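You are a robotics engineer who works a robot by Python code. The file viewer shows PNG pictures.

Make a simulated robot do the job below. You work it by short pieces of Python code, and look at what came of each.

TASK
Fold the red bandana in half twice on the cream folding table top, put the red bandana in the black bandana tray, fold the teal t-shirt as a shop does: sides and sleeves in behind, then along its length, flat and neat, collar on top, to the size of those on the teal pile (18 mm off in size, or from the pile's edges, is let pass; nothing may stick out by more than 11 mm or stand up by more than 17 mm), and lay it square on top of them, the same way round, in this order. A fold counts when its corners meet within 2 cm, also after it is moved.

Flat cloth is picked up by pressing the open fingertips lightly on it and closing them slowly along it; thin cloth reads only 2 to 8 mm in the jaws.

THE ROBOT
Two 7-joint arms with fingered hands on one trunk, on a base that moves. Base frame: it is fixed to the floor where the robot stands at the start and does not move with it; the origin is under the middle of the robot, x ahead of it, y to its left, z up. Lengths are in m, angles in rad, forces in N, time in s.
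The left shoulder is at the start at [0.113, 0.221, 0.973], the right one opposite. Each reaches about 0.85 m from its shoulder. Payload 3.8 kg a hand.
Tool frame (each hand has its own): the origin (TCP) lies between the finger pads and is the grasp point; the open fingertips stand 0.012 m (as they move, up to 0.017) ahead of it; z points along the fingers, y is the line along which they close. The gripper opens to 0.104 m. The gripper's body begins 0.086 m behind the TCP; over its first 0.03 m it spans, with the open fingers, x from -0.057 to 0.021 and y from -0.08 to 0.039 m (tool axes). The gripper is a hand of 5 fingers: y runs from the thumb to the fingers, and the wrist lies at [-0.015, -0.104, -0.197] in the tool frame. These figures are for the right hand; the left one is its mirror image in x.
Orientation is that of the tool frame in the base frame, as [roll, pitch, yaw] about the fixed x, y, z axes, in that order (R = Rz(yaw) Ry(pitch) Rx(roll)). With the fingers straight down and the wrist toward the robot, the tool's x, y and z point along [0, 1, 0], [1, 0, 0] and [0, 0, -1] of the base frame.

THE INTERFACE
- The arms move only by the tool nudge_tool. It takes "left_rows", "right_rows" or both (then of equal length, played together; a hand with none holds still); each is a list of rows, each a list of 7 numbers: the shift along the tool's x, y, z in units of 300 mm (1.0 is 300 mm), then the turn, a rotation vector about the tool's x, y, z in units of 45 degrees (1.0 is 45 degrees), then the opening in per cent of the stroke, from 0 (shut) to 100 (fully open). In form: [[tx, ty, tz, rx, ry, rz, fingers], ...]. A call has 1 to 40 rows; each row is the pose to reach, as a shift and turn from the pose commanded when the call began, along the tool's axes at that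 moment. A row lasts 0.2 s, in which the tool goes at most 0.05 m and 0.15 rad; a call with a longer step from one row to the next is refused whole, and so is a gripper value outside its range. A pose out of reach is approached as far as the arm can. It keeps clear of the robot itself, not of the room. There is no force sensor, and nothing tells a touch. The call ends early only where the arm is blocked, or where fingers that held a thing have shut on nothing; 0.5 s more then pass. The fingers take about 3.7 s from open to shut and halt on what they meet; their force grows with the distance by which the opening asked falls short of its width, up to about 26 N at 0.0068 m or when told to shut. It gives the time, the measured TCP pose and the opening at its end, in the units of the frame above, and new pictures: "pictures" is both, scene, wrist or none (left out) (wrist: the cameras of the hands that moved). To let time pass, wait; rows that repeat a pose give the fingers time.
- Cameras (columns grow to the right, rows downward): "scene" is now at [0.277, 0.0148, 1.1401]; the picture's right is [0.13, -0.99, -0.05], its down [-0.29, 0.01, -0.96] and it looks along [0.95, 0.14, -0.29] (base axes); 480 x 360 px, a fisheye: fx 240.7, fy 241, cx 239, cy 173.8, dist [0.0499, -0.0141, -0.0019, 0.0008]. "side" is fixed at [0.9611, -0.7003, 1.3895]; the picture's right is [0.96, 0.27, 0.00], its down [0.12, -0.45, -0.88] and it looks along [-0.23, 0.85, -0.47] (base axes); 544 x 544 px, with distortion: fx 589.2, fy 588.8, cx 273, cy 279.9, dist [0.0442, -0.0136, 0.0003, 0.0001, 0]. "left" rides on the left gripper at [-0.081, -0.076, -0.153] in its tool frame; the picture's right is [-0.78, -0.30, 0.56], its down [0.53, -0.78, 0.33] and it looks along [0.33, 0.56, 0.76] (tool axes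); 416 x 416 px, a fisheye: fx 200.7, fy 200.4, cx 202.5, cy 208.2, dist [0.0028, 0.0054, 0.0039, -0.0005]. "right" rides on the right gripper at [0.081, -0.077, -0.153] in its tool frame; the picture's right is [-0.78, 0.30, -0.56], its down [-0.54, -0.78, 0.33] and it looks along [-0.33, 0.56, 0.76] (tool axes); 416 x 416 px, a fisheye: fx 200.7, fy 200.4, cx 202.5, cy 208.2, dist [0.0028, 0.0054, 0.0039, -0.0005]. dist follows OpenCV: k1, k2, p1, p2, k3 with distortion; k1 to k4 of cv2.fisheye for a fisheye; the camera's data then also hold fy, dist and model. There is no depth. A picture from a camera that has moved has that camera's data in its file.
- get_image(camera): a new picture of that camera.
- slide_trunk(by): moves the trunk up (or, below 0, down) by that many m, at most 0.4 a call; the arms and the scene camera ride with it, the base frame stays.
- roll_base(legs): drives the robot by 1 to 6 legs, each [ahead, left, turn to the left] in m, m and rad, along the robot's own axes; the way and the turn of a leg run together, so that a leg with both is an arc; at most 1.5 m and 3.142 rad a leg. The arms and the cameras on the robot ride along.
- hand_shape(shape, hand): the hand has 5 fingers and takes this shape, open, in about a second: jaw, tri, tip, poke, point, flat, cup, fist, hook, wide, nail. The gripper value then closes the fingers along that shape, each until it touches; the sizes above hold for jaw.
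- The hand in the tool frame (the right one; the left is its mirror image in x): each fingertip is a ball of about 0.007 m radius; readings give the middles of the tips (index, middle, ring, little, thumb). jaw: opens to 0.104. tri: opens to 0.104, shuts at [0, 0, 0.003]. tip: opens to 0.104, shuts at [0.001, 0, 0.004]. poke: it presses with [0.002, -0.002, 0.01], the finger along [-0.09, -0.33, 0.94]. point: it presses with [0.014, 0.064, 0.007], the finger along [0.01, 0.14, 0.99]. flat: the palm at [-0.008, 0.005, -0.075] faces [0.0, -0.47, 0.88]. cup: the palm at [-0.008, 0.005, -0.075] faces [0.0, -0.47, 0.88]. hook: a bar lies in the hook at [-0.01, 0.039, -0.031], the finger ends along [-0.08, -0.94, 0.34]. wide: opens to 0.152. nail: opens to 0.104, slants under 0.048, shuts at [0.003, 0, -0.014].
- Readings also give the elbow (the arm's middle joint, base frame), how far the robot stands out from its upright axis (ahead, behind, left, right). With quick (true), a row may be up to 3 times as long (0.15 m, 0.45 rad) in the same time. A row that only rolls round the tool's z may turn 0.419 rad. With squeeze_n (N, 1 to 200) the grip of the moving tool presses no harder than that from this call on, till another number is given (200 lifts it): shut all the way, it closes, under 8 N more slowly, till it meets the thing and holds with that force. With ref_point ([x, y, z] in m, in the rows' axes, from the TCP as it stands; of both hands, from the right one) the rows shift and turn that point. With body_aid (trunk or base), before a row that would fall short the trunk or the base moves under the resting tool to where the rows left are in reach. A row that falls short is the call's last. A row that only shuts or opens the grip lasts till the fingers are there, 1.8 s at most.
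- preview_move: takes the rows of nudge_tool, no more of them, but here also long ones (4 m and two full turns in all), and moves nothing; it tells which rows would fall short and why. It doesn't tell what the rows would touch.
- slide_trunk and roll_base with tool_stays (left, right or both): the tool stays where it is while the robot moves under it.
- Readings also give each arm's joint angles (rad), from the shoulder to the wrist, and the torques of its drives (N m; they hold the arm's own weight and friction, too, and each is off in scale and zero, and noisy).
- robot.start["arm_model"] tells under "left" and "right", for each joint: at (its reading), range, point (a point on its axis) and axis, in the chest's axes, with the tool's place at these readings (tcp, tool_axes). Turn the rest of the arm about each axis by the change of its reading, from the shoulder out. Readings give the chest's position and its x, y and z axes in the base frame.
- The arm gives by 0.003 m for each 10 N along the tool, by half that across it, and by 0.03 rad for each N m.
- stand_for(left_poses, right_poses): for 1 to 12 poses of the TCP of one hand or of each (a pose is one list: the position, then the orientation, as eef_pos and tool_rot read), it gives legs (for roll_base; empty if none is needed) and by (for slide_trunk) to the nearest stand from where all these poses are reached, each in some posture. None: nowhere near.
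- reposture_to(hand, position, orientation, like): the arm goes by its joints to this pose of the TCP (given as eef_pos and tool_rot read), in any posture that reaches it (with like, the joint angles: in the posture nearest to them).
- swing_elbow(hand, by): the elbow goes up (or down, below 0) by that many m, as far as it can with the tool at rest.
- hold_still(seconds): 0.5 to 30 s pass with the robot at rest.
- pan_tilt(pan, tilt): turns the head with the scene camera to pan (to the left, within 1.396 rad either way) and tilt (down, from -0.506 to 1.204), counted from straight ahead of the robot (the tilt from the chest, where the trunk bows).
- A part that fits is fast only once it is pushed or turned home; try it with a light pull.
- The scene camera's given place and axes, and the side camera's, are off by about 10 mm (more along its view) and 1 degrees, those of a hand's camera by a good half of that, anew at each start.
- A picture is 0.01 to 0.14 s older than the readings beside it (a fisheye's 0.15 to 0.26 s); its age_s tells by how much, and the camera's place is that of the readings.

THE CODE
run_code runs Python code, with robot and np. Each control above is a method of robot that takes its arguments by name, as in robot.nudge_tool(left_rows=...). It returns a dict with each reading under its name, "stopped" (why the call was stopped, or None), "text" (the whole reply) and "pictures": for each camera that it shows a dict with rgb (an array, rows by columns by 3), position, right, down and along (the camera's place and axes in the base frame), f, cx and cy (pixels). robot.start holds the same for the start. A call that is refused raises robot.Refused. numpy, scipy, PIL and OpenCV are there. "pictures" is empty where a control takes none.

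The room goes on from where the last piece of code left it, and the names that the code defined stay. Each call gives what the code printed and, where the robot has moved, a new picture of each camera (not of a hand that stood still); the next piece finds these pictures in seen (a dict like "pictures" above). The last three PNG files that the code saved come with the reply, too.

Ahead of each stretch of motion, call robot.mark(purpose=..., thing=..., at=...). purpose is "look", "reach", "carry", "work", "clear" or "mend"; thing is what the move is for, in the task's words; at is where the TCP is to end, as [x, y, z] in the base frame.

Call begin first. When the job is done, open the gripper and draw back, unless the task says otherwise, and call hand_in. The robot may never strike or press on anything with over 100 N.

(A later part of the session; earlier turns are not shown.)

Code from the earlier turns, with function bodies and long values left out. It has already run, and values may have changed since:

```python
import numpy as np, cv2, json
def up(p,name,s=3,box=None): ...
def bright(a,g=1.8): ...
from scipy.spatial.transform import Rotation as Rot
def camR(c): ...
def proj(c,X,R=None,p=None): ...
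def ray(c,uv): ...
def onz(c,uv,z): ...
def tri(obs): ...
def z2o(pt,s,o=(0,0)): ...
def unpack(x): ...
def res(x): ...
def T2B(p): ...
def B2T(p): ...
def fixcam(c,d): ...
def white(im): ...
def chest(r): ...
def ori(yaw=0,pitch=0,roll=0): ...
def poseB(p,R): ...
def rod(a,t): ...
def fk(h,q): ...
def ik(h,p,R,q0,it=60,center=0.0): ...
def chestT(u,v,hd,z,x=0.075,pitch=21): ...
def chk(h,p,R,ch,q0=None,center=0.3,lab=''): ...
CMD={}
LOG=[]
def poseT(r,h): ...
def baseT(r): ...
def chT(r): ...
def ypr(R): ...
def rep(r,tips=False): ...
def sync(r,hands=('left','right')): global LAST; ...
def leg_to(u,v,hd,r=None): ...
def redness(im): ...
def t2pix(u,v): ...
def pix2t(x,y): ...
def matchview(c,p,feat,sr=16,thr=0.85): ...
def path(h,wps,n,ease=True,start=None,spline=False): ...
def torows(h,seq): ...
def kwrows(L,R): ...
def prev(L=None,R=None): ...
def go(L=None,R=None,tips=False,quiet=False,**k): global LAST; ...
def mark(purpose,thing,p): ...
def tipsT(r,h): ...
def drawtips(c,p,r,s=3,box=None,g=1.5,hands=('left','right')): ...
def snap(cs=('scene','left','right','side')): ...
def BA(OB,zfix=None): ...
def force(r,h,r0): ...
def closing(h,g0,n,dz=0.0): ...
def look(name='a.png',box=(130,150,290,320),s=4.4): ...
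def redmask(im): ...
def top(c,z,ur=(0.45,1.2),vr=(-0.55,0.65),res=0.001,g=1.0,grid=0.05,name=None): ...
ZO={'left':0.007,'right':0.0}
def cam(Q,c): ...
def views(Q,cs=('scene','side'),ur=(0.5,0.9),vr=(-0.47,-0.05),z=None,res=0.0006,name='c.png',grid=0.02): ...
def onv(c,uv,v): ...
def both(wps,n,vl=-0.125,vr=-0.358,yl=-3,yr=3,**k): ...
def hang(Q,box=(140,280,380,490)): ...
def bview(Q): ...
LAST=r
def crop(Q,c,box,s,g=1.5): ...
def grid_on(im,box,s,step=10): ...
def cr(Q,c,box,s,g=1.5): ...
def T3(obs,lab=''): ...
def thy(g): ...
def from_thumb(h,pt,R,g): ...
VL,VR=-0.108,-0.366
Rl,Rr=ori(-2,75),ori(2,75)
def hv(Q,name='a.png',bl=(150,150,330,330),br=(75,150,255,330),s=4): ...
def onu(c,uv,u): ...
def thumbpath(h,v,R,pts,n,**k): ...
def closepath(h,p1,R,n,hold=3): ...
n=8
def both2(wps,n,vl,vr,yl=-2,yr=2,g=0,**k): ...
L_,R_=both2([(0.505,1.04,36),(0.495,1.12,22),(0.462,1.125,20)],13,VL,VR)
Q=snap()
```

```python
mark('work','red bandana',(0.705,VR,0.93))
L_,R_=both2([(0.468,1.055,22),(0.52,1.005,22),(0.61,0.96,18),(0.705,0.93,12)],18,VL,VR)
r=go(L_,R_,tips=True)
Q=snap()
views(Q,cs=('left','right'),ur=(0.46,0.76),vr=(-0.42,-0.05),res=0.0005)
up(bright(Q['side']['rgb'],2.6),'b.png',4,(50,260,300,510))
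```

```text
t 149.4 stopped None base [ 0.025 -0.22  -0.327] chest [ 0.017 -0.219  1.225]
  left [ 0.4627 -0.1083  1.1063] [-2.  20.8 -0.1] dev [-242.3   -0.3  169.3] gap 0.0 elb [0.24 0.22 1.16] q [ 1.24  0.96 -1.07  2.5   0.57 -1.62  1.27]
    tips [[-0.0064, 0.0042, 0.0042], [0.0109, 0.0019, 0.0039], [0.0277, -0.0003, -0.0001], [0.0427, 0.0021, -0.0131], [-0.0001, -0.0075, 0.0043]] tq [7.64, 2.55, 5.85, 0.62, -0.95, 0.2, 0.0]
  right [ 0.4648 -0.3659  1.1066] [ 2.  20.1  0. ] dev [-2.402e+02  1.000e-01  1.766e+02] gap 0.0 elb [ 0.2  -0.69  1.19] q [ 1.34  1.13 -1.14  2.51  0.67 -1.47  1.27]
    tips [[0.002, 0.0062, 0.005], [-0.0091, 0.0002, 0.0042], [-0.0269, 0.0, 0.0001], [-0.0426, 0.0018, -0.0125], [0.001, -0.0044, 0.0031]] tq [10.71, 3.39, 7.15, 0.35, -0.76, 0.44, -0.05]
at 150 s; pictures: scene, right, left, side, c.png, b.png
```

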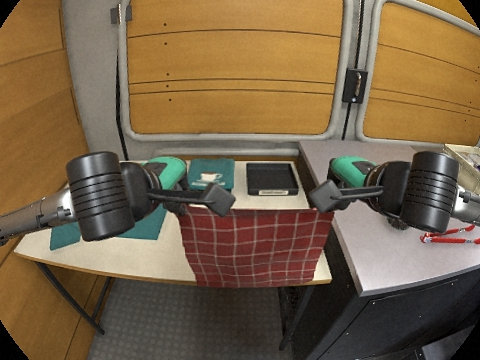

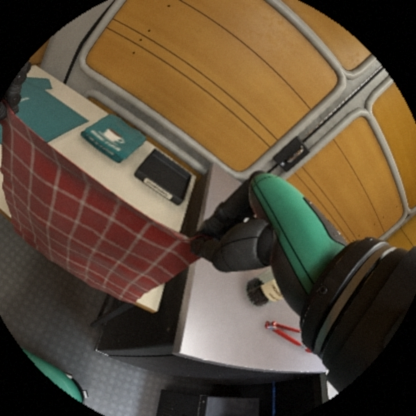

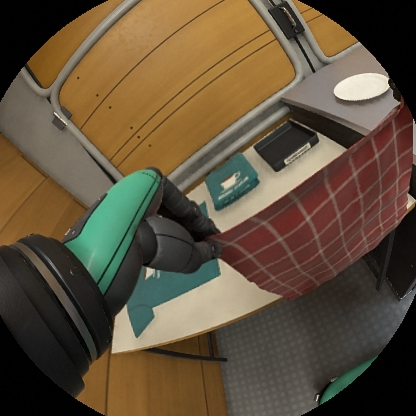

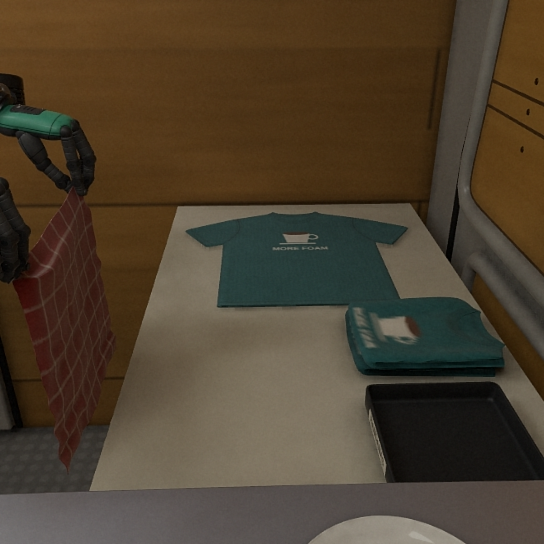

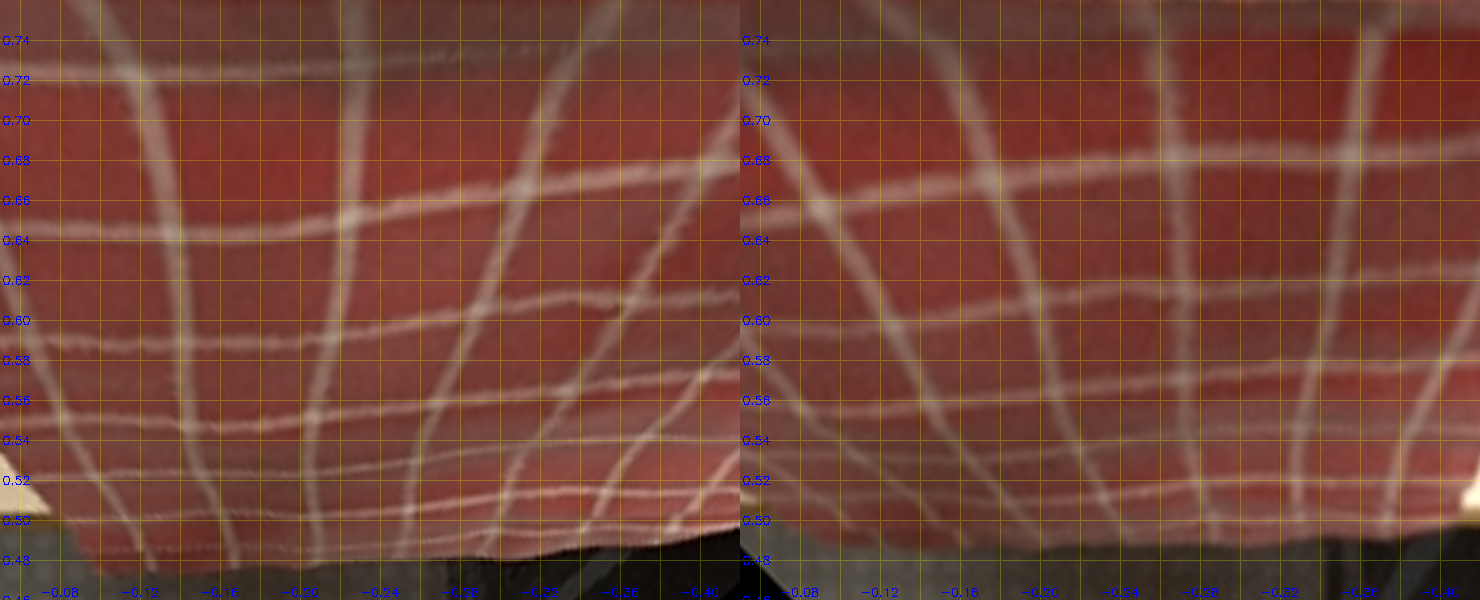

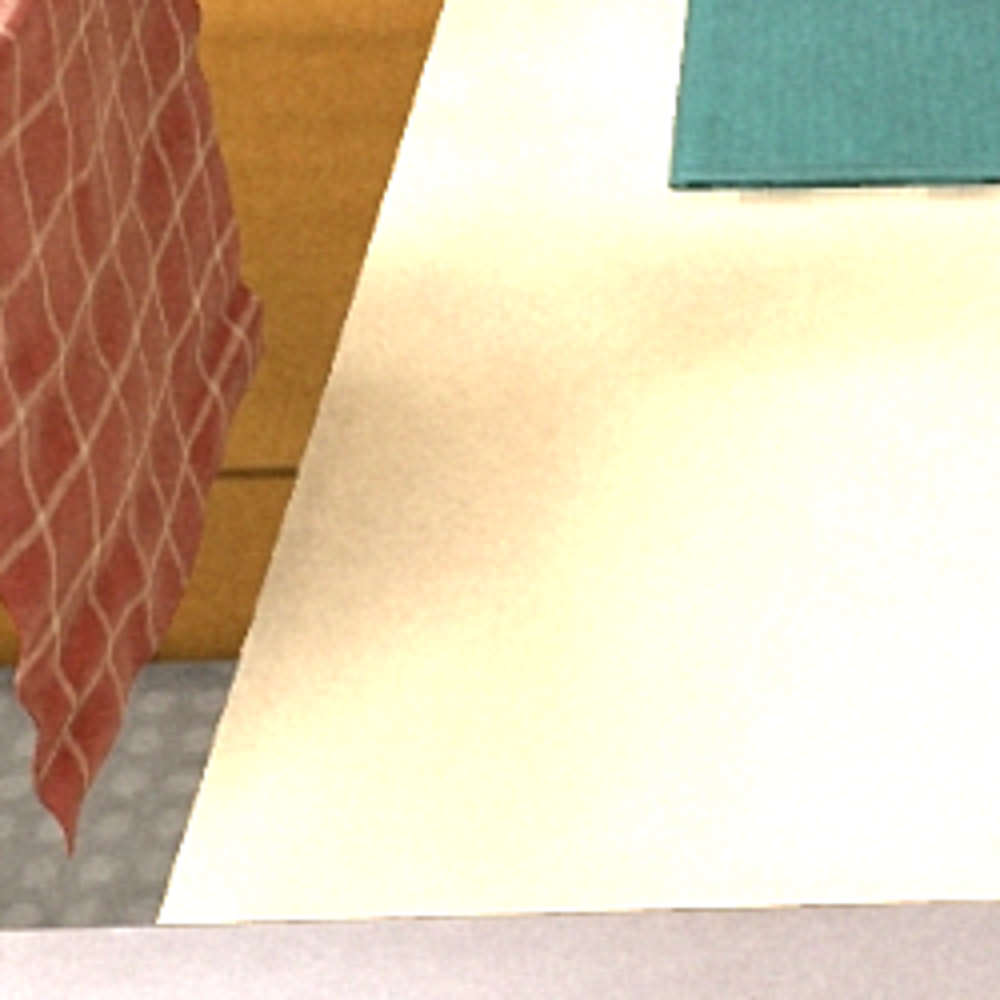

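```python
print(LAST['text'][:400])
sync(LAST); print(CMD)
L_,R_=both2([(0.474,1.055,12),(0.525,1.005,14),(0.61,0.96,14),(0.705,0.93,12)],17,VL,VR)
prev(L_,R_)
```

```text
time_s: 149.4
left_eef_pos: [0.4741, 0.0317, 1.1063]
left_tool_rot: [2.779, 0.002, 1.832]
left_finger_gap: 0.0
left_shape: jaw
left_fingertips: [[-0.0064, 0.0042, 0.0042], [0.0109, 0.0019, 0.0039], [0.0277, -0.0003, -0.0001], [0.0427, 0.0021, -0.0131], [-0.0001, -0.0075, 0.0043]]
left_joint angles: [1.241, 0.96, -1.066, 2.498, 0.572, -1.621, 1.271]
left_joint torques: [7.64, 2.55, 5.85, 0.62, -0.9
{'left': [array([ 0.46265227, -0.10829856,  1.1063    ]), array([[ 0.03549477,  0.93441637,  0.35440962],
       [ 0.99936786, -0.03247803, -0.01445878],
       [-0.002     ,  0.35469879, -0.93497848]]), 0.0], 'right': [array([ 0.46483453, -0.36589221,  1.1066    ]), array([[-0.03449086,  0.93861054,  0.34325012],
       [ 0.99940501,  0.03239276,  0.01184604],
       [ 0.        ,  0.34345447, -0.93916933]]), 0.0]}
every row is in reach
left fingertips at the last pose, as now bent (base frame): [[0.711, 0.099, 0.933], [0.704, 0.115, 0.934], [0.697, 0.13, 0.937], [0.693, 0.145, 0.95], [0.698, 0.102, 0.931]]
right fingertips at the last pose, as now bent (base frame): [[0.787, -0.14, 0.928], [0.785, -0.152, 0.927], [0.79, -0.169, 0.931], [0.795, -0.185, 0.943], [0.777, -0.143, 0.927]]
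at 150 s; pictures: scene, side
```

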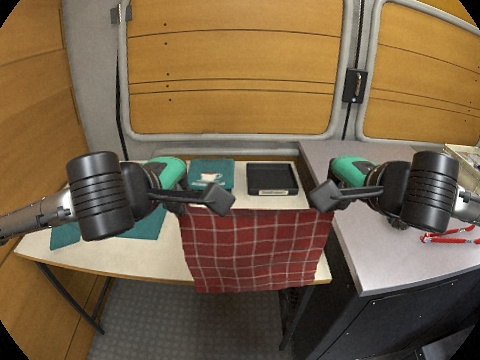

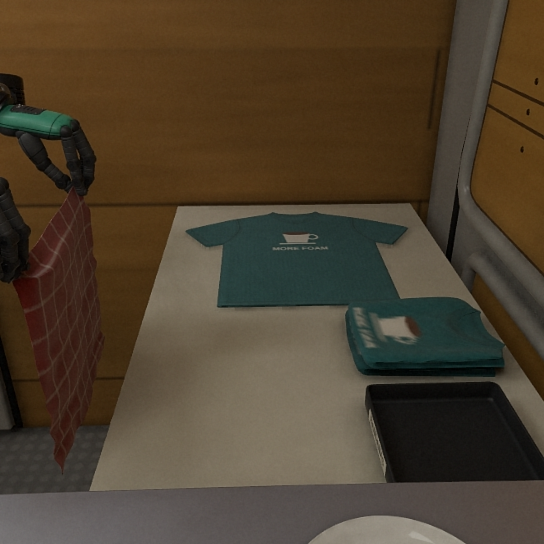

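```python
def go(L=None,R=None,tips=False,quiet=False,check=True,**k):
    global LAST
    if check:
        t=robot.preview_move(**kwrows(L,R))['text']
        if not t.startswith('every row is in reach'):
            print('NOT MOVED:',t[:900]); raise RuntimeError('preview')
    r=robot.nudge_tool(**kwrows(L,R),**k); LAST=r; LOG.append(r)
    short=False
    for h,s in (('left',L),('right',R)):
        if s:
            CMD[h]=[np.array(s[-1][0],float),s[-1][1],s[-1][2]]
            if np.linalg.norm(poseT(r,h)[0]-CMD[h][0])>0.015: short=True
    if not quiet or r['stopped'] or short: rep(r,tips)
    if r['stopped'] or short:
        print('SHORT/STOPPED',r['stopped'],r['text'][-500:]); sync(r,[h for h,s in (('left',L),('right',R)) if s]); raise RuntimeError('stopped')
    return r
r=go(L_,R_,tips=True)
Q=snap()
views(Q,cs=('left','right'),ur=(0.46,0.76),vr=(-0.42,-0.05),res=0.0005)
up(bright(Q['side']['rgb'],2.6),'b.png',4,(50,260,300,510))
```

```text
t 154.2 stopped None base [ 0.026 -0.22  -0.327] chest [ 0.017 -0.22   1.226]
  left [ 0.7046 -0.1073  0.937 ] [-2.1 12.   0. ] dev [-0.4  0.7  0. ] gap 0.0 elb [0.31 0.12 1.12] q [ 1.21  0.52 -1.25  1.34  0.53 -0.97  0.94]
    tips [[-0.0064, 0.0042, 0.0042], [0.0109, 0.0019, 0.0039], [0.0277, -0.0003, -0.0001], [0.0427, 0.0021, -0.0131], [-0.0001, -0.0075, 0.0043]] tq [12.49, 1.82, 6.66, 2.05, -0.84, 0.34, -0.03]
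  right [ 0.706  -0.3653  0.9317] [ 2.1 12.1  0. ] dev [1.  0.7 1.7] gap 0.0 elb [ 0.3  -0.58  1.13] q [ 1.26  0.58 -1.34  1.33  0.6  -0.89  0.94]
    tips [[0.002, 0.0062, 0.005], [-0.0091, 0.0002, 0.0042], [-0.0269, 0.0, 0.0001], [-0.0426, 0.0018, -0.0125], [0.001, -0.0044, 0.0031]] tq [18.69, 3.61, 8.72, 1.72, -0.55, 0.57, -0.1]
at 155 s; pictures: scene, right, left, side, c.png, b.png
```

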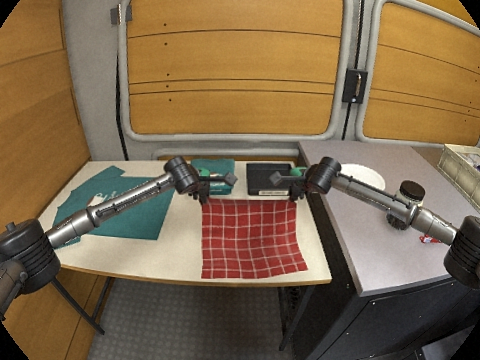

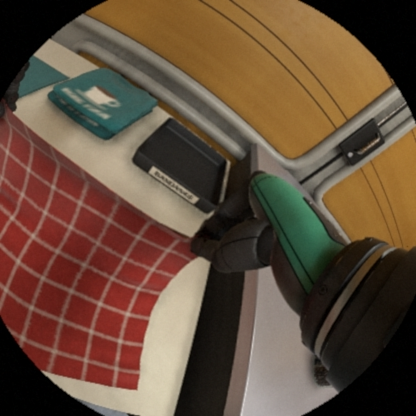

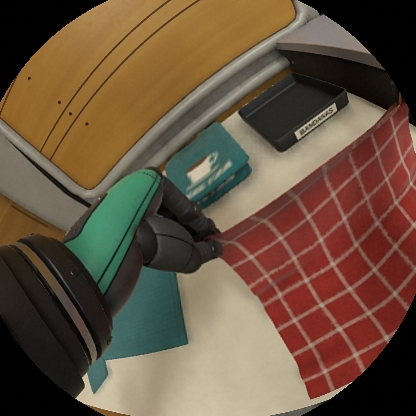

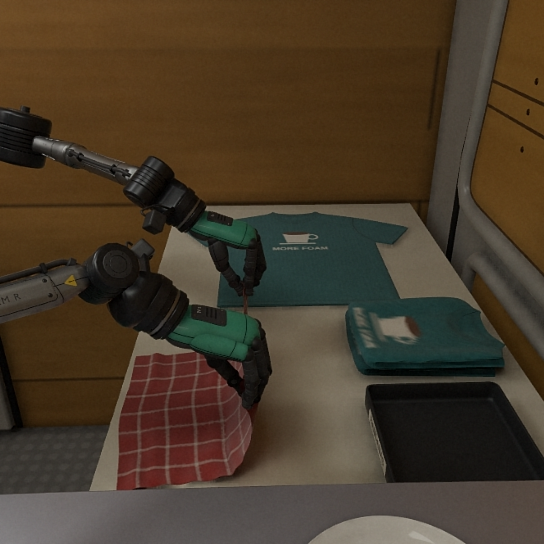

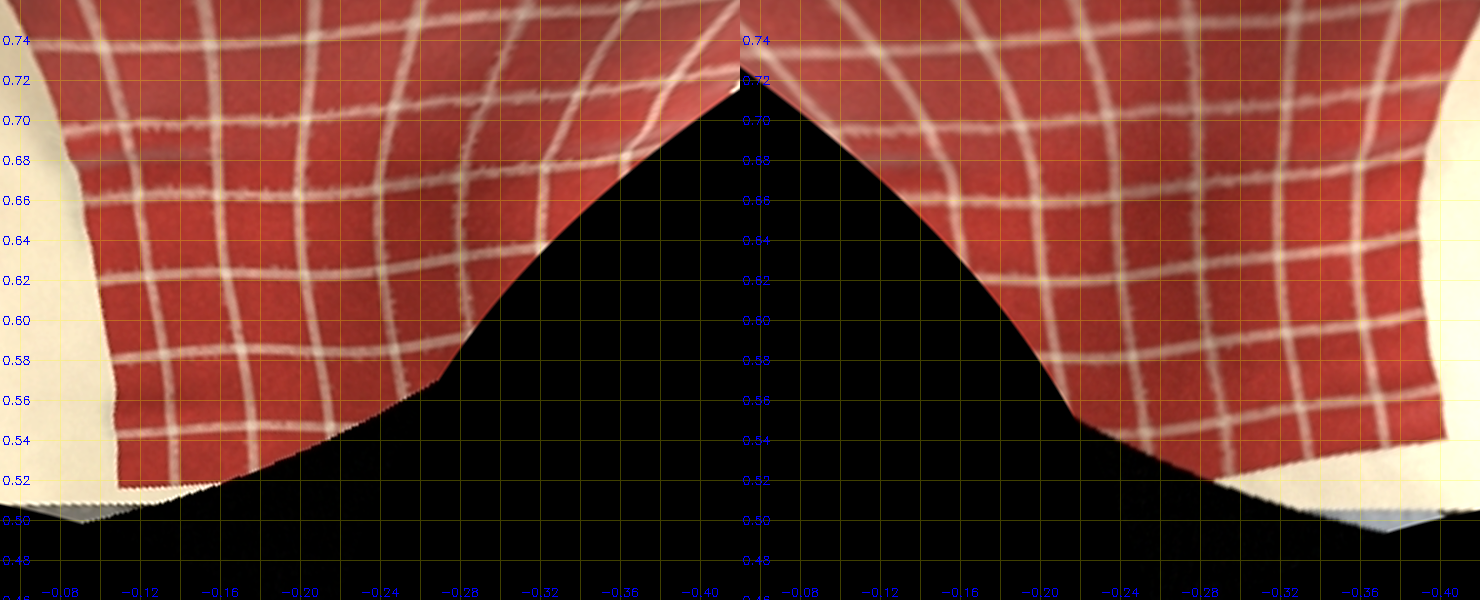

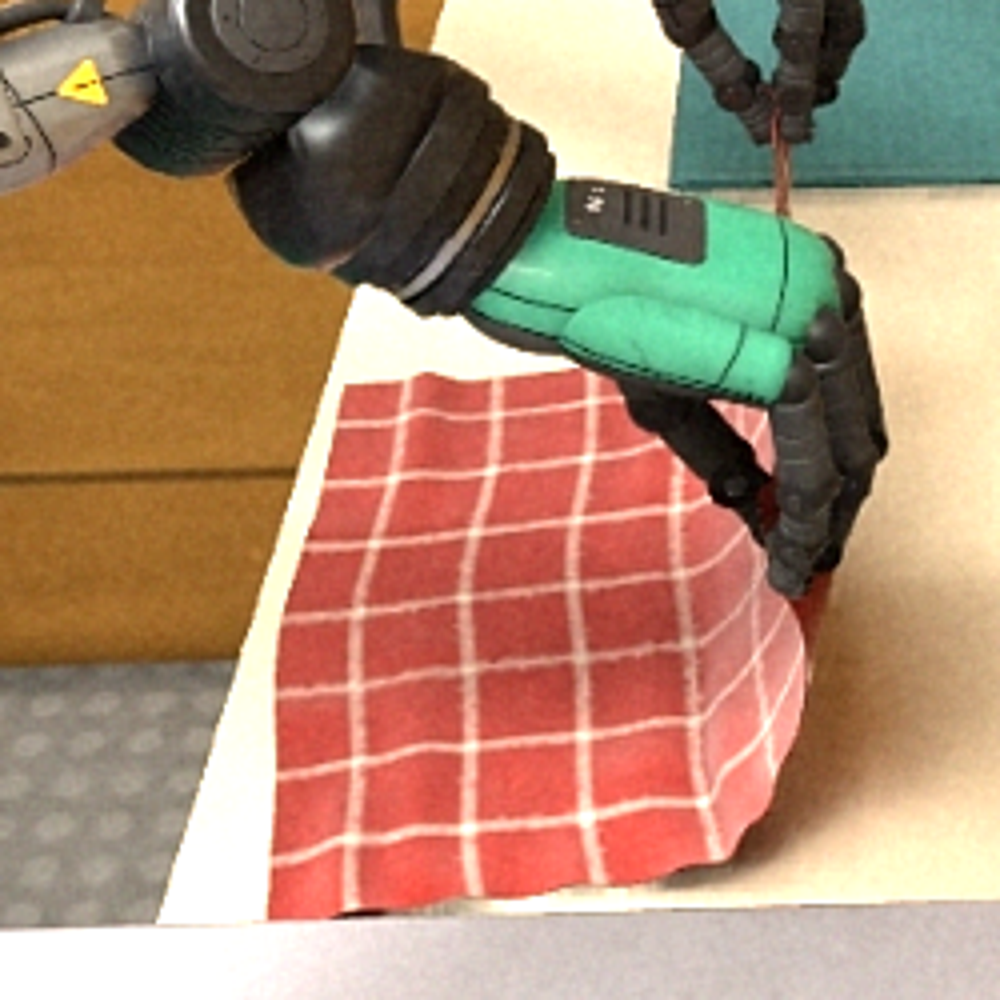

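```python
mark('work','red bandana',(0.556,-0.384,0.83))
W=[(0.66,0.928,18,0.3),(0.605,0.905,28,0.65),(0.56,0.865,38,0.9),(0.535,0.832,44,1.0)]
n=14
L_=path('left',[((u,VL-0.017*s,z+ZO['left']),ori(-2+5*s,pt),0) for u,z,pt,s in W],n)
R_=path('right',[((u+0.023*s,VR-0.018*s,z),ori(2+5*s,pt),0) for u,z,pt,s in W],n)
r=go(L_,R_,tips=True)
Q=snap()
hv(Q,bl=(150,170,330,350),br=(75,170,255,350),s=4)
up(bright(Q['side']['rgb'],2.6),'b.png',5,(70,310,270,510))
views(Q,cs=('scene','side'),ur=(0.48,0.72),vr=(-0.44,-0.06),res=0.0005)
```

```text
t 158.0 stopped None base [ 0.025 -0.22  -0.327] chest [ 0.017 -0.22   1.225]
  left [ 0.5334 -0.1239  0.8389] [ 3. 44. -0.] dev [-1.6  1.1 -0.1] gap 0.0 elb [0.2  0.16 1.02] q [ 0.68  0.69 -1.48  1.83 -0.78 -1.26  1.83]
    tips [[-0.0057, 0.0043, 0.004], [0.0095, 0.0006, 0.0045], [0.0277, -0.0003, -0.0001], [0.0427, 0.0021, -0.0131], [-0.0001, -0.0075, 0.0043]] tq [7.28, 1.86, 4.99, 3.5, -1.08, -0.57, -0.01]
  right [ 0.5579 -0.3834  0.8325] [ 7.1 44.2  0.2] dev [-0.1  0.6  0.5] gap 0.0 elb [ 0.16 -0.65  1.05] q [ 0.6   0.9  -1.32  1.79 -0.93 -0.84  1.99]
    tips [[0.002, 0.0062, 0.005], [-0.011, -0.004, 0.0021], [-0.0269, 0.0, 0.0001], [-0.0426, 0.0018, -0.0125], [0.001, -0.0044, 0.0031]] tq [11.41, 6.38, 6.67, 3.69, -0.48, -0.59, -0.18]
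at 158 s; pictures: scene, right, left, side, a.png, b.png, c.png
```

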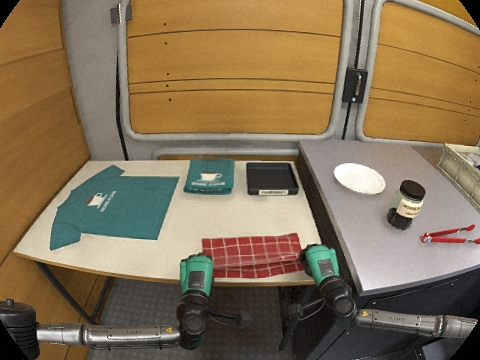

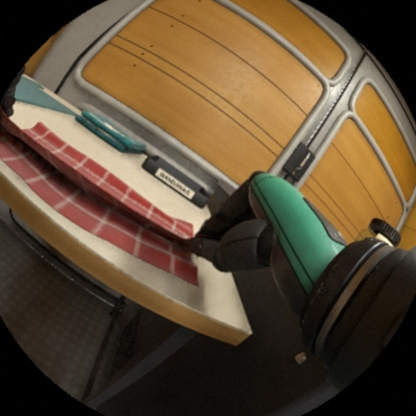

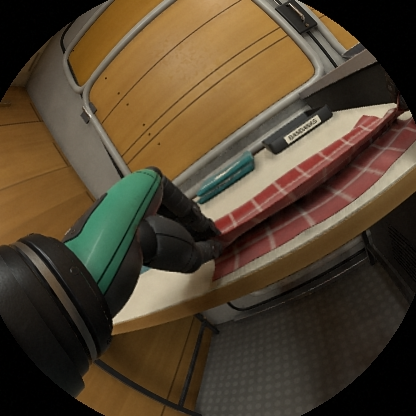

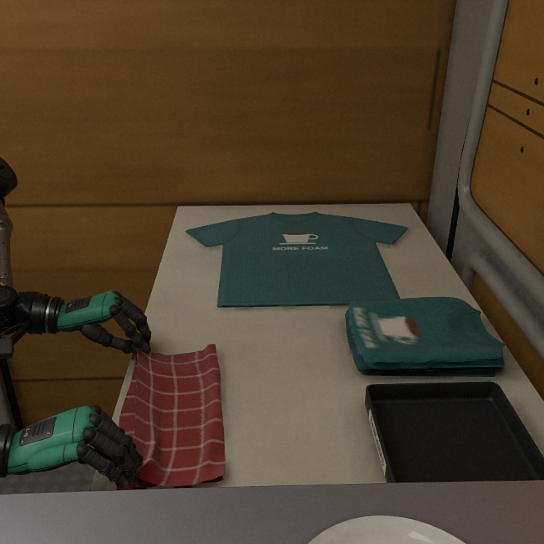

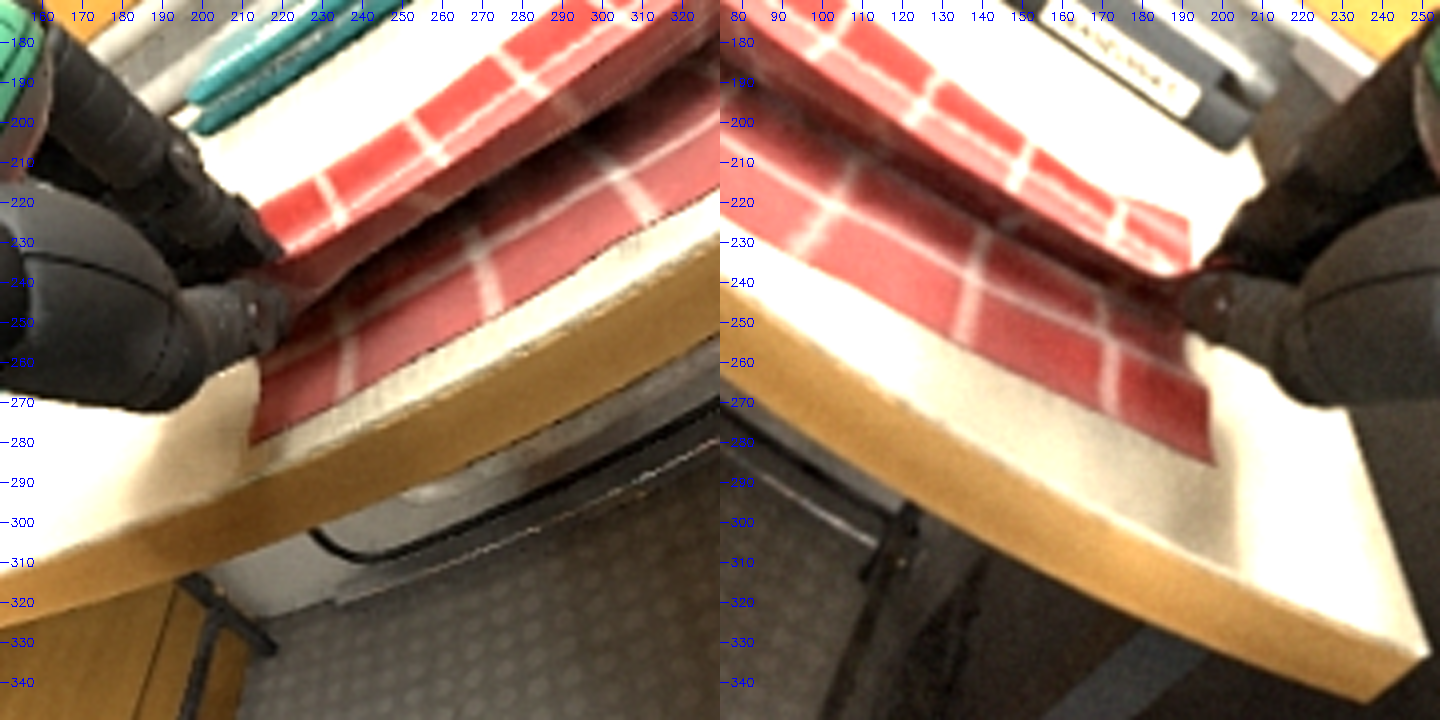

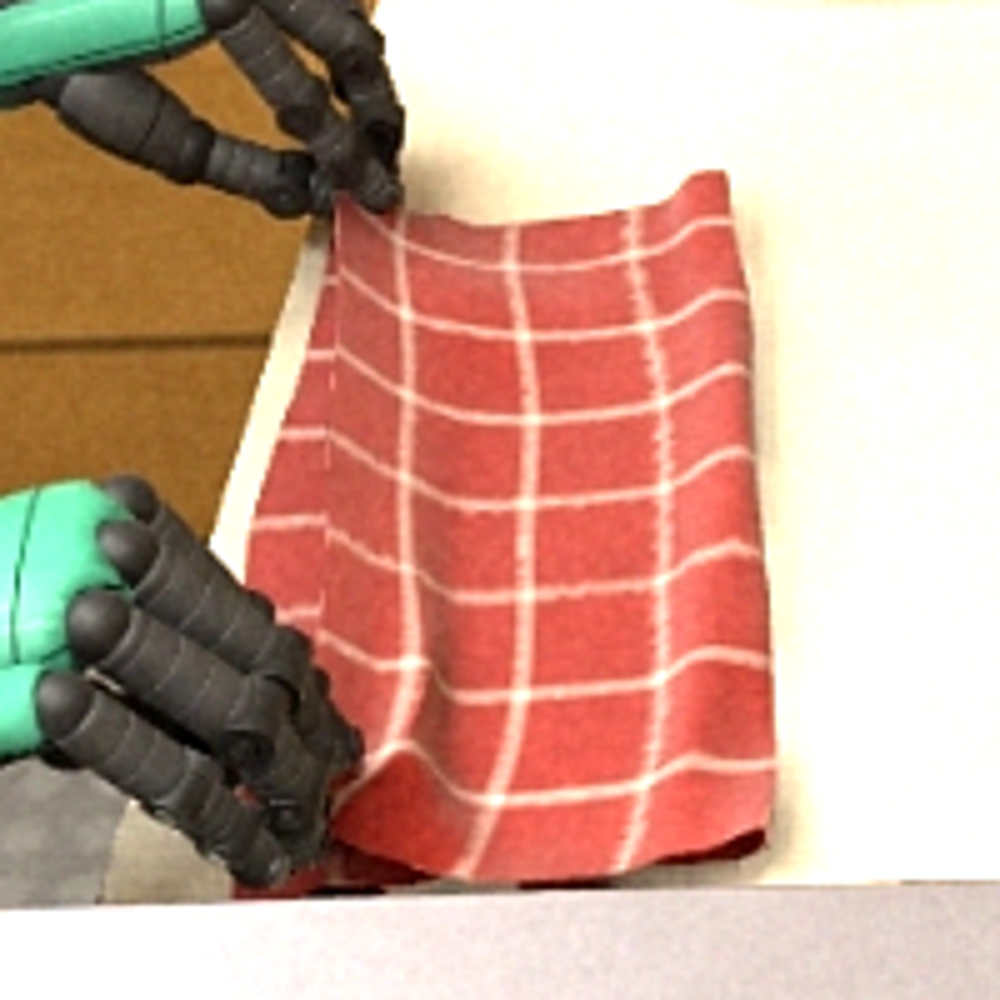

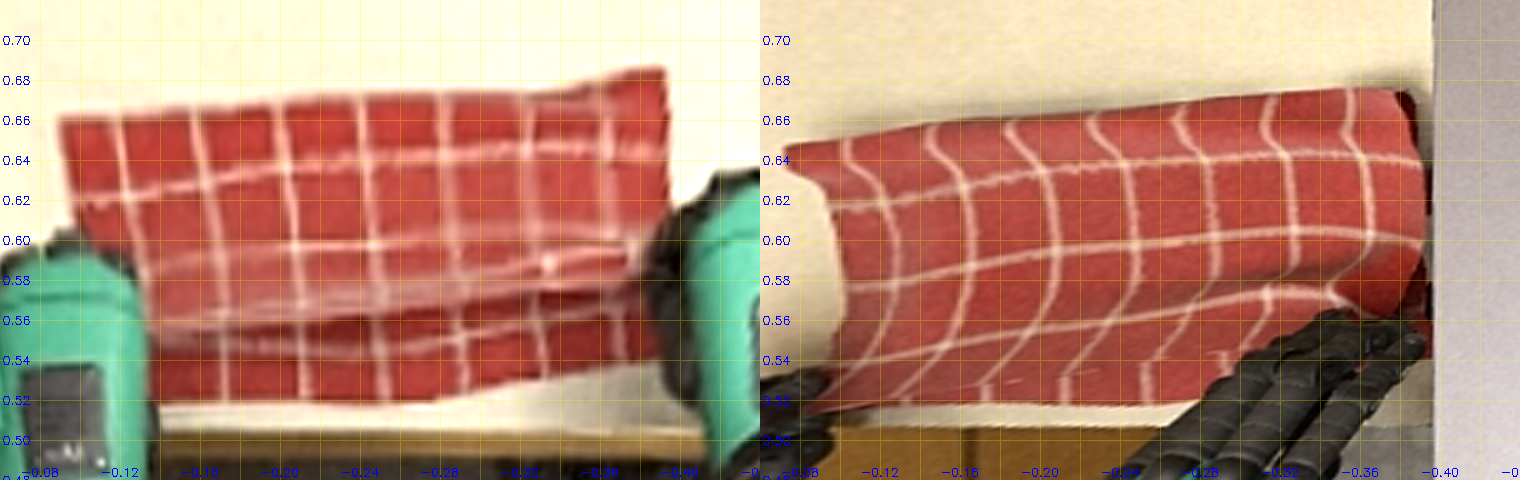

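```python
mark('clear','red bandana',(0.51,-0.388,0.85))
def relpath(h,steps):
    """steps: list of (n,dp,R or None,grip) relative to CMD"""
    p0,R0,g0=CMD[h]; out=[]; st=[p0,R0,g0]
    for n,dp,R,g in steps:
        seg=path(h,[(p0+np.array(dp,float),R,g)],n,start=st,ease=False); out+=seg; st=seg[-1]
    return out
def rel(h):
    P=relpath(h,[(5,(0.002,0,0.001),None,32),(3,(-0.018,-0.0015,0.004),None,34),(3,(-0.05,-0.004,0.02),None,36)])
    for i in range(5): P[i][2]=32.0
    return P
r=go(rel('left'),rel('right'),tips=True)
Q=snap()
hv(Q,bl=(170,150,350,330),br=(55,150,235,330),s=4)
up(bright(Q['side']['rgb'],2.6),'b.png',5,(70,310,270,510))
views(Q,cs=('scene','side'),ur=(0.48,0.72),vr=(-0.44,-0.06),res=0.0005)
```

```text
t 161.3 stopped None base [ 0.025 -0.22  -0.327] chest [ 0.017 -0.22   1.226]
  left [ 0.4835 -0.1274  0.8592] [ 2.9 44.   0.2] dev [-1.5  1.6  0.2] gap 0.0378 elb [0.19 0.18 1.03] q [ 0.64  0.75 -1.51  2.01 -0.82 -1.38  1.78]
    tips [[-0.0057, 0.0257, 0.0038], [0.011, 0.0245, 0.0047], [0.0268, 0.0265, 0.0], [0.0432, 0.0279, -0.0124], [-0.0004, -0.0265, 0.0026]] tq [6.42, 1.31, 4.5, 4.0, -1.21, -0.29, 0.01]
  right [ 0.5083 -0.3876  0.852 ] [ 7.1 44.2  0.2] dev [0.3 0.4 0. ] gap 0.0381 elb [ 0.14 -0.68  1.07] q [ 0.52  1.02 -1.32  1.99 -0.94 -0.93  1.96]
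    tips [[0.006, 0.026, 0.004], [-0.0108, 0.0256, 0.004], [-0.0269, 0.0263, 0.0004], [-0.0431, 0.0272, -0.0119], [0.0, -0.0267, 0.0027]] tq [10.03, 7.08, 6.32, 4.12, -0.55, -0.2, -0.11]
at 161 s; pictures: scene, right, left, side, a.png, b.png, c.png
```

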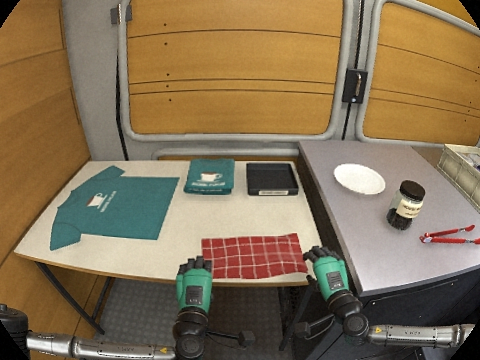

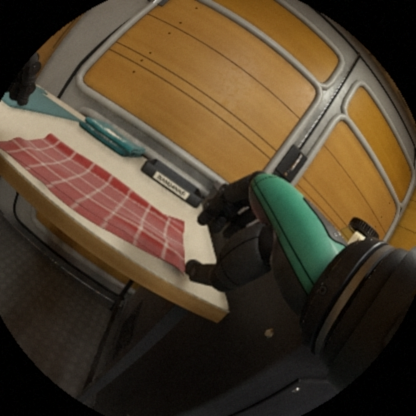

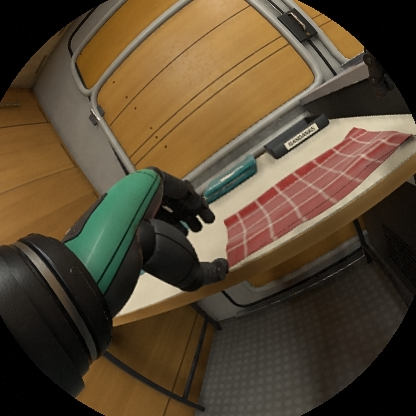

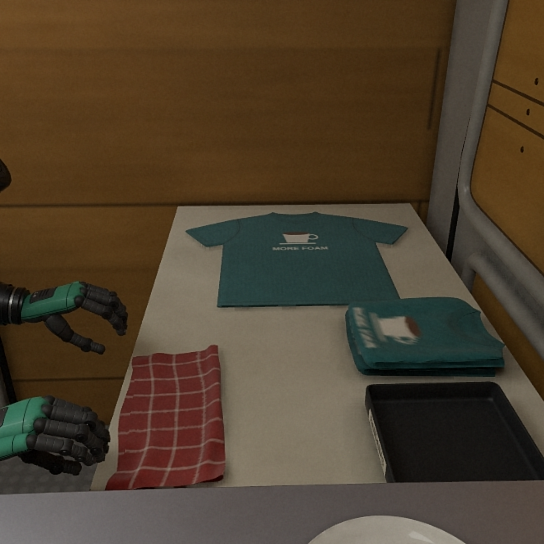

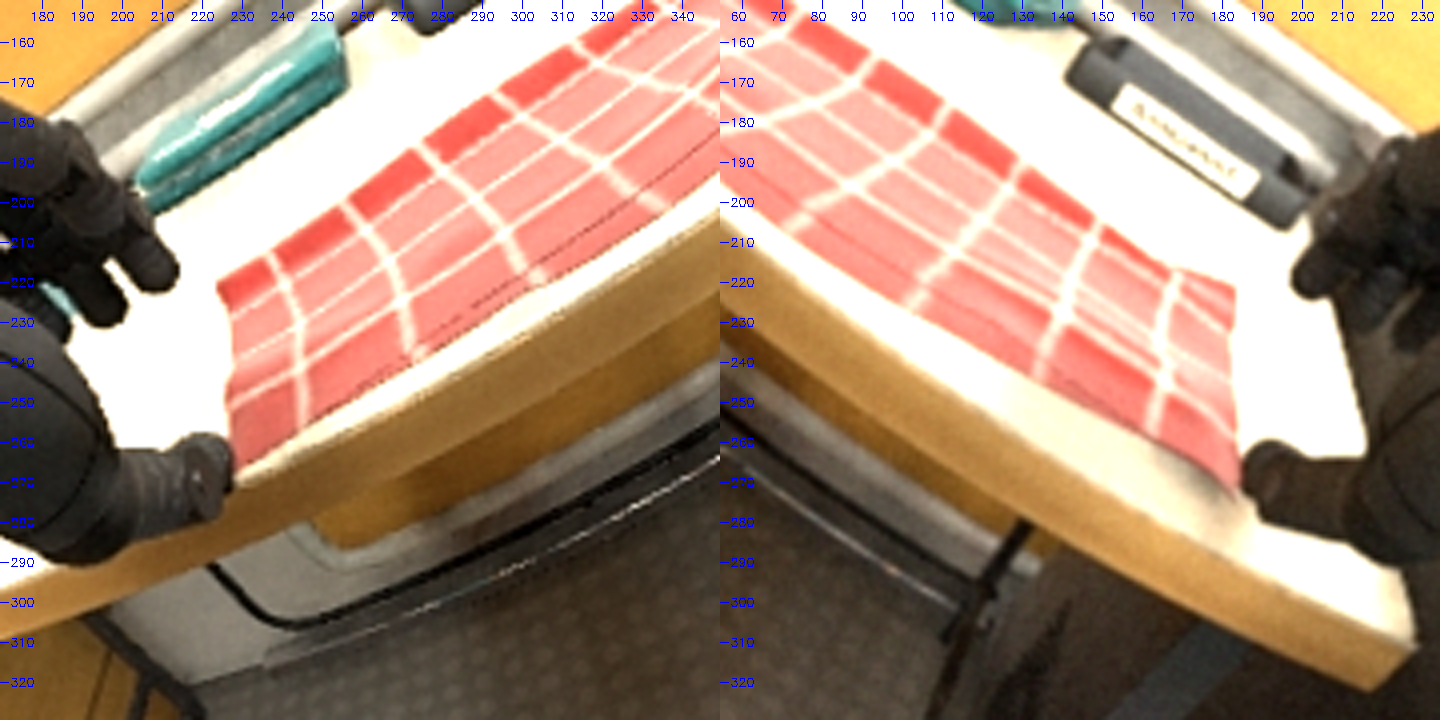

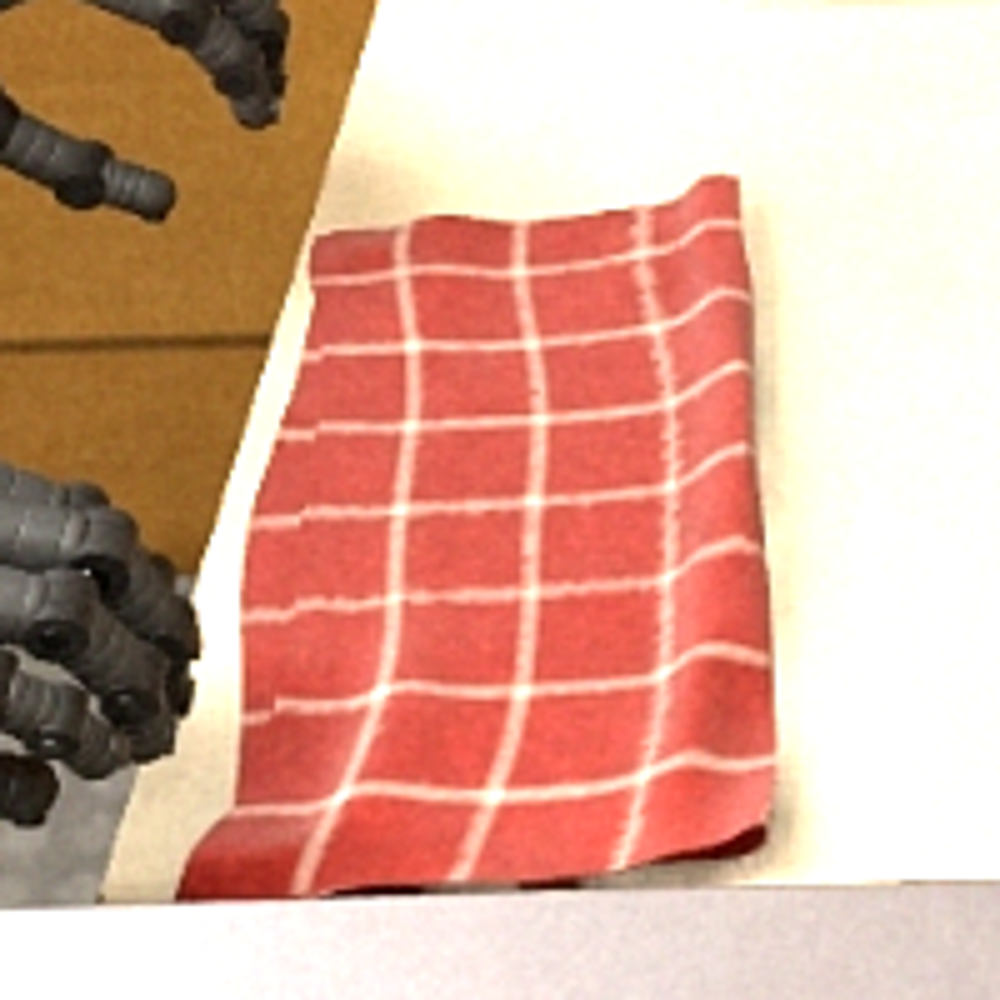

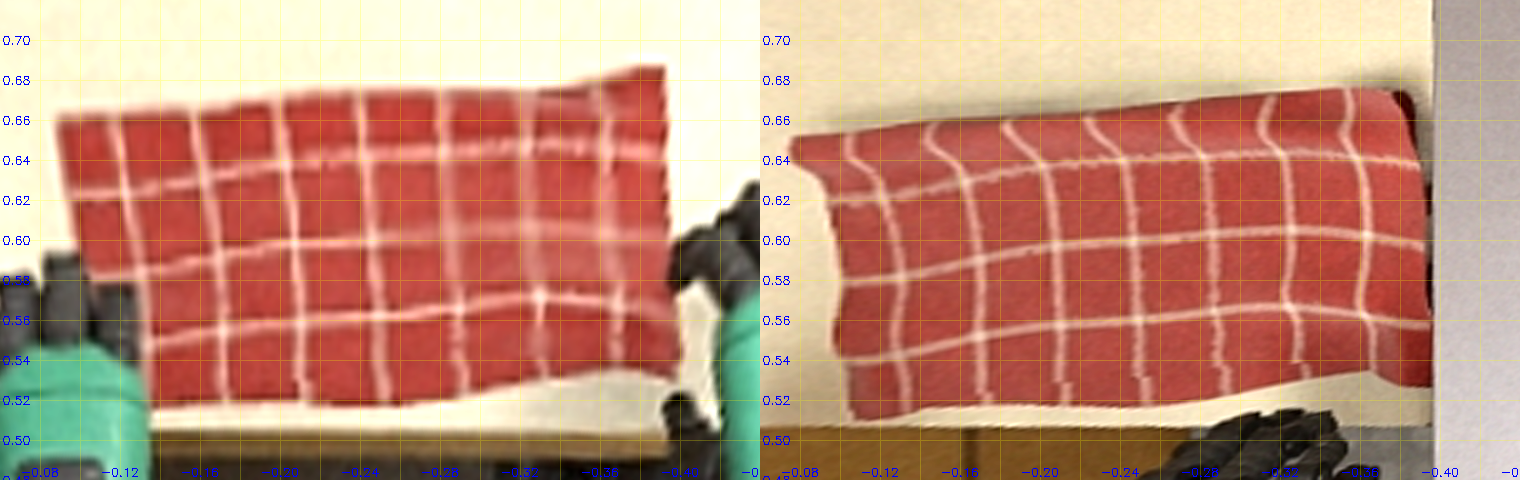

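```python
def lean(h,pitch,a=25,yaw=0):
    return ori(yaw,pitch)@Rot.from_euler('y',a if h=='right' else -a,degrees=True).as_matrix()
for bu in (0.10,):
    ch=chestT(bu,-0.22,0,1.226,x=-0.01,pitch=4)
    q=None
    for yw,u in ((4,0.60),(50,0.615),(96,0.63)): q=chk('right',(u,-0.235,0.808),ori(yw,0.7),ch,q,lab='tw%d'%yw)
    for h,v in (('left',-0.17),('right',-0.28)):
        q=None
        for u,z,pt in ((0.47,0.79,75),(0.49,0.80,75),(0.53,0.88,55),(0.63,0.93,25),(0.72,0.87,5),(0.76,0.82,-5)):
            q=chk(h,(u,v,z),lean(h,pt),ch,q,lab='p%d'%pt)
```

```text
tw4 r [ 0.6  -0.24  0.81] err 0.000 q [ 1.35  0.44 -1.86  1.66  0.53 -1.07  1.56] marg 0.70 j3 elb [ 0.39 -0.54  1.13]
tw50 r [ 0.62 -0.24  0.81] err 0.000 q [ 1.37  0.54 -1.85  1.5   1.14 -0.5   0.32] marg 0.71 j3 elb [ 0.38 -0.57  1.15]
tw96 r [ 0.63 -0.24  0.81] err 0.000 q [ 1.21  0.32 -1.5   0.94  1.94 -1.01 -1.31] marg 0.72 j2 elb [ 0.39 -0.51  1.11]
p75 l [ 0.47 -0.17  0.79] err 0.000 q [ 0.6   0.55 -1.93  1.38  1.48  1.6  -0.55] marg 0.40 j6 elb [0.25 0.13 0.99]
p75 l [ 0.49 -0.17  0.8 ] err 0.000 q [ 0.4   0.6  -1.57  1.4   1.26  1.39 -0.51] marg 0.62 j6 elb [0.21 0.14 0.98]
p55 l [ 0.53 -0.17  0.88] err 0.000 q [ 0.41  0.86 -1.34  1.97  1.75  0.94 -0.84] marg 0.54 j4 elb [0.21 0.2  1.02]
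p25 l [ 0.63 -0.17  0.93] err 0.049 q [ 1.58  0.81 -2.06  2.    2.85  0.81 -0.88] marg 0.01 j5 elb [0.35 0.2  1.19]
p5 l [ 0.72 -0.17  0.87] err 0.125 q [ 1.97  0.18 -2.56  1.44  2.85  0.24  0.15] marg 0.01 j3 elb [0.41 0.04 1.29]
p-5 l [ 0.76 -0.17  0.82] err 0.000 q [ 1.4   0.29 -1.93  0.84  1.68 -0.42  0.73] marg 0.64 j3 elb [0.41 0.06 1.15]
p75 r [ 0.47 -0.28  0.79] err 0.000 q [ 0.51  0.6  -1.79  1.39 -1.77 -1.53  2.61] marg 0.39 j7 elb [ 0.23 -0.58  0.99]
p75 r [ 0.49 -0.28  0.8 ] err 0.000 q [ 0.43  0.62 -1.61  1.4  -1.86 -1.42  2.64] marg 0.37 j7 elb [ 0.22 -0.59  0.99]
p55 r [ 0.53 -0.28  0.88] err 0.000 q [ 0.45  0.89 -1.38  1.98 -1.39 -0.96  2.33] marg 0.53 j4 elb [ 0.21 -0.65  1.03]
p25 r [ 0.63 -0.28  0.93] err 0.000 q [ 0.88  0.89 -1.28  2.01 -0.03 -0.74  1.66] marg 0.51 j4 elb [ 0.28 -0.65  1.09]
p5 r [ 0.72 -0.28  0.87] err 0.000 q [ 1.17  0.62 -1.45  1.4   0.78 -0.59  1.2 ] marg 1.02 j2 elb [ 0.36 -0.59  1.11]
p-5 r [ 0.76 -0.28  0.82] err 0.000 q [ 1.21  0.34 -1.47  0.85  1.32 -0.58  0.68] marg 0.74 j2 elb [ 0.39 -0.51  1.11]
at 161 s; pictures: none, as the robot has not moved
```

```python
mark('reach','red bandana',(0.60,-0.247,0.807))
r=robot.roll_base(legs=[leg_to(0.10,-0.22,0)]); sync(r); rep(r); print(r['stopped'])
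n=13
R_=path('right',[((0.598,-0.30,0.875),ori(5,18),70),((0.600,-0.247,0.845),ori(4,2),90),((0.600,-0.247,0.83),ori(4,0.7),90)],n)
L_=path('left',[((0.50,-0.075,0.88),ori(-8,44),45)],n)
r=go(L_,R_,tips=True)
Q=snap()
views(Q,cs=('scene','side','right'),ur=(0.48,0.72),vr=(-0.42,-0.08),res=0.0006)
print(tipsT(LAST,'right'))
```

```text
t 163.0 stopped None base [ 0.104 -0.22  -0.04 ] chest [ 0.094 -0.22   1.226]
  left [ 0.5598 -0.1254  0.8583] [ 3.3 43.9  0.2] dev [0. 0. 0.] gap 0.0379 elb [0.26 0.18 1.03] q [ 0.64  0.75 -1.51  2.01 -0.82 -1.38  1.78]
  right [ 0.5857 -0.3853  0.8513] [ 7.4 44.2  0.2] dev [0. 0. 0.] gap 0.0381 elb [ 0.22 -0.68  1.07] q [ 0.52  1.02 -1.32  1.99 -0.94 -0.93  1.96]
None
t 166.0 stopped None base [ 0.104 -0.22  -0.04 ] chest [ 0.093 -0.22   1.225]
  left [ 0.4989 -0.075   0.8806] [-8.  44.2  0.2] dev [-1.1 -0.   0.6] gap 0.0459 elb [0.21 0.25 1.09] q [ 0.59  1.14 -1.57  2.27 -0.99 -1.18  1.91]
    tips [[-0.0056, 0.0301, 0.0038], [0.011, 0.0302, 0.0042], [0.0283, 0.0306, -0.0001], [0.0429, 0.0324, -0.0124], [0.0007, -0.0305, 0.0031]] tq [4.15, 6.12, 3.88, 4.14, -1.1, -0.28, 0.06]
  right [ 0.599  -0.2467  0.8307] [4.  0.6 0.2] dev [-1.   0.3  0.7] gap 0.0955 elb [ 0.33 -0.56  1.04] q [ 0.88  0.5  -1.26  1.74  0.32 -1.27  1.16]
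    tips [[0.0057, 0.0542, 0.0044], [-0.0112, 0.0543, 0.0034], [-0.0276, 0.0537, 0.001], [-0.0429, 0.0528, -0.0169], [0.0002, -0.055, 0.0027]] tq [14.26, -0.81, 7.08, 3.99, -0.52, 0.76, 0.06]
[[ 0.65275638 -0.23725865  0.82689148]
 [ 0.65401933 -0.25411456  0.82784177]
 [ 0.65453479 -0.27052549  0.83018607]
 [ 0.65451405 -0.28591769  0.84802956]
 [ 0.54419017 -0.25033084  0.82741818]]
at 166 s; pictures: scene, right, left, side, c.png
```

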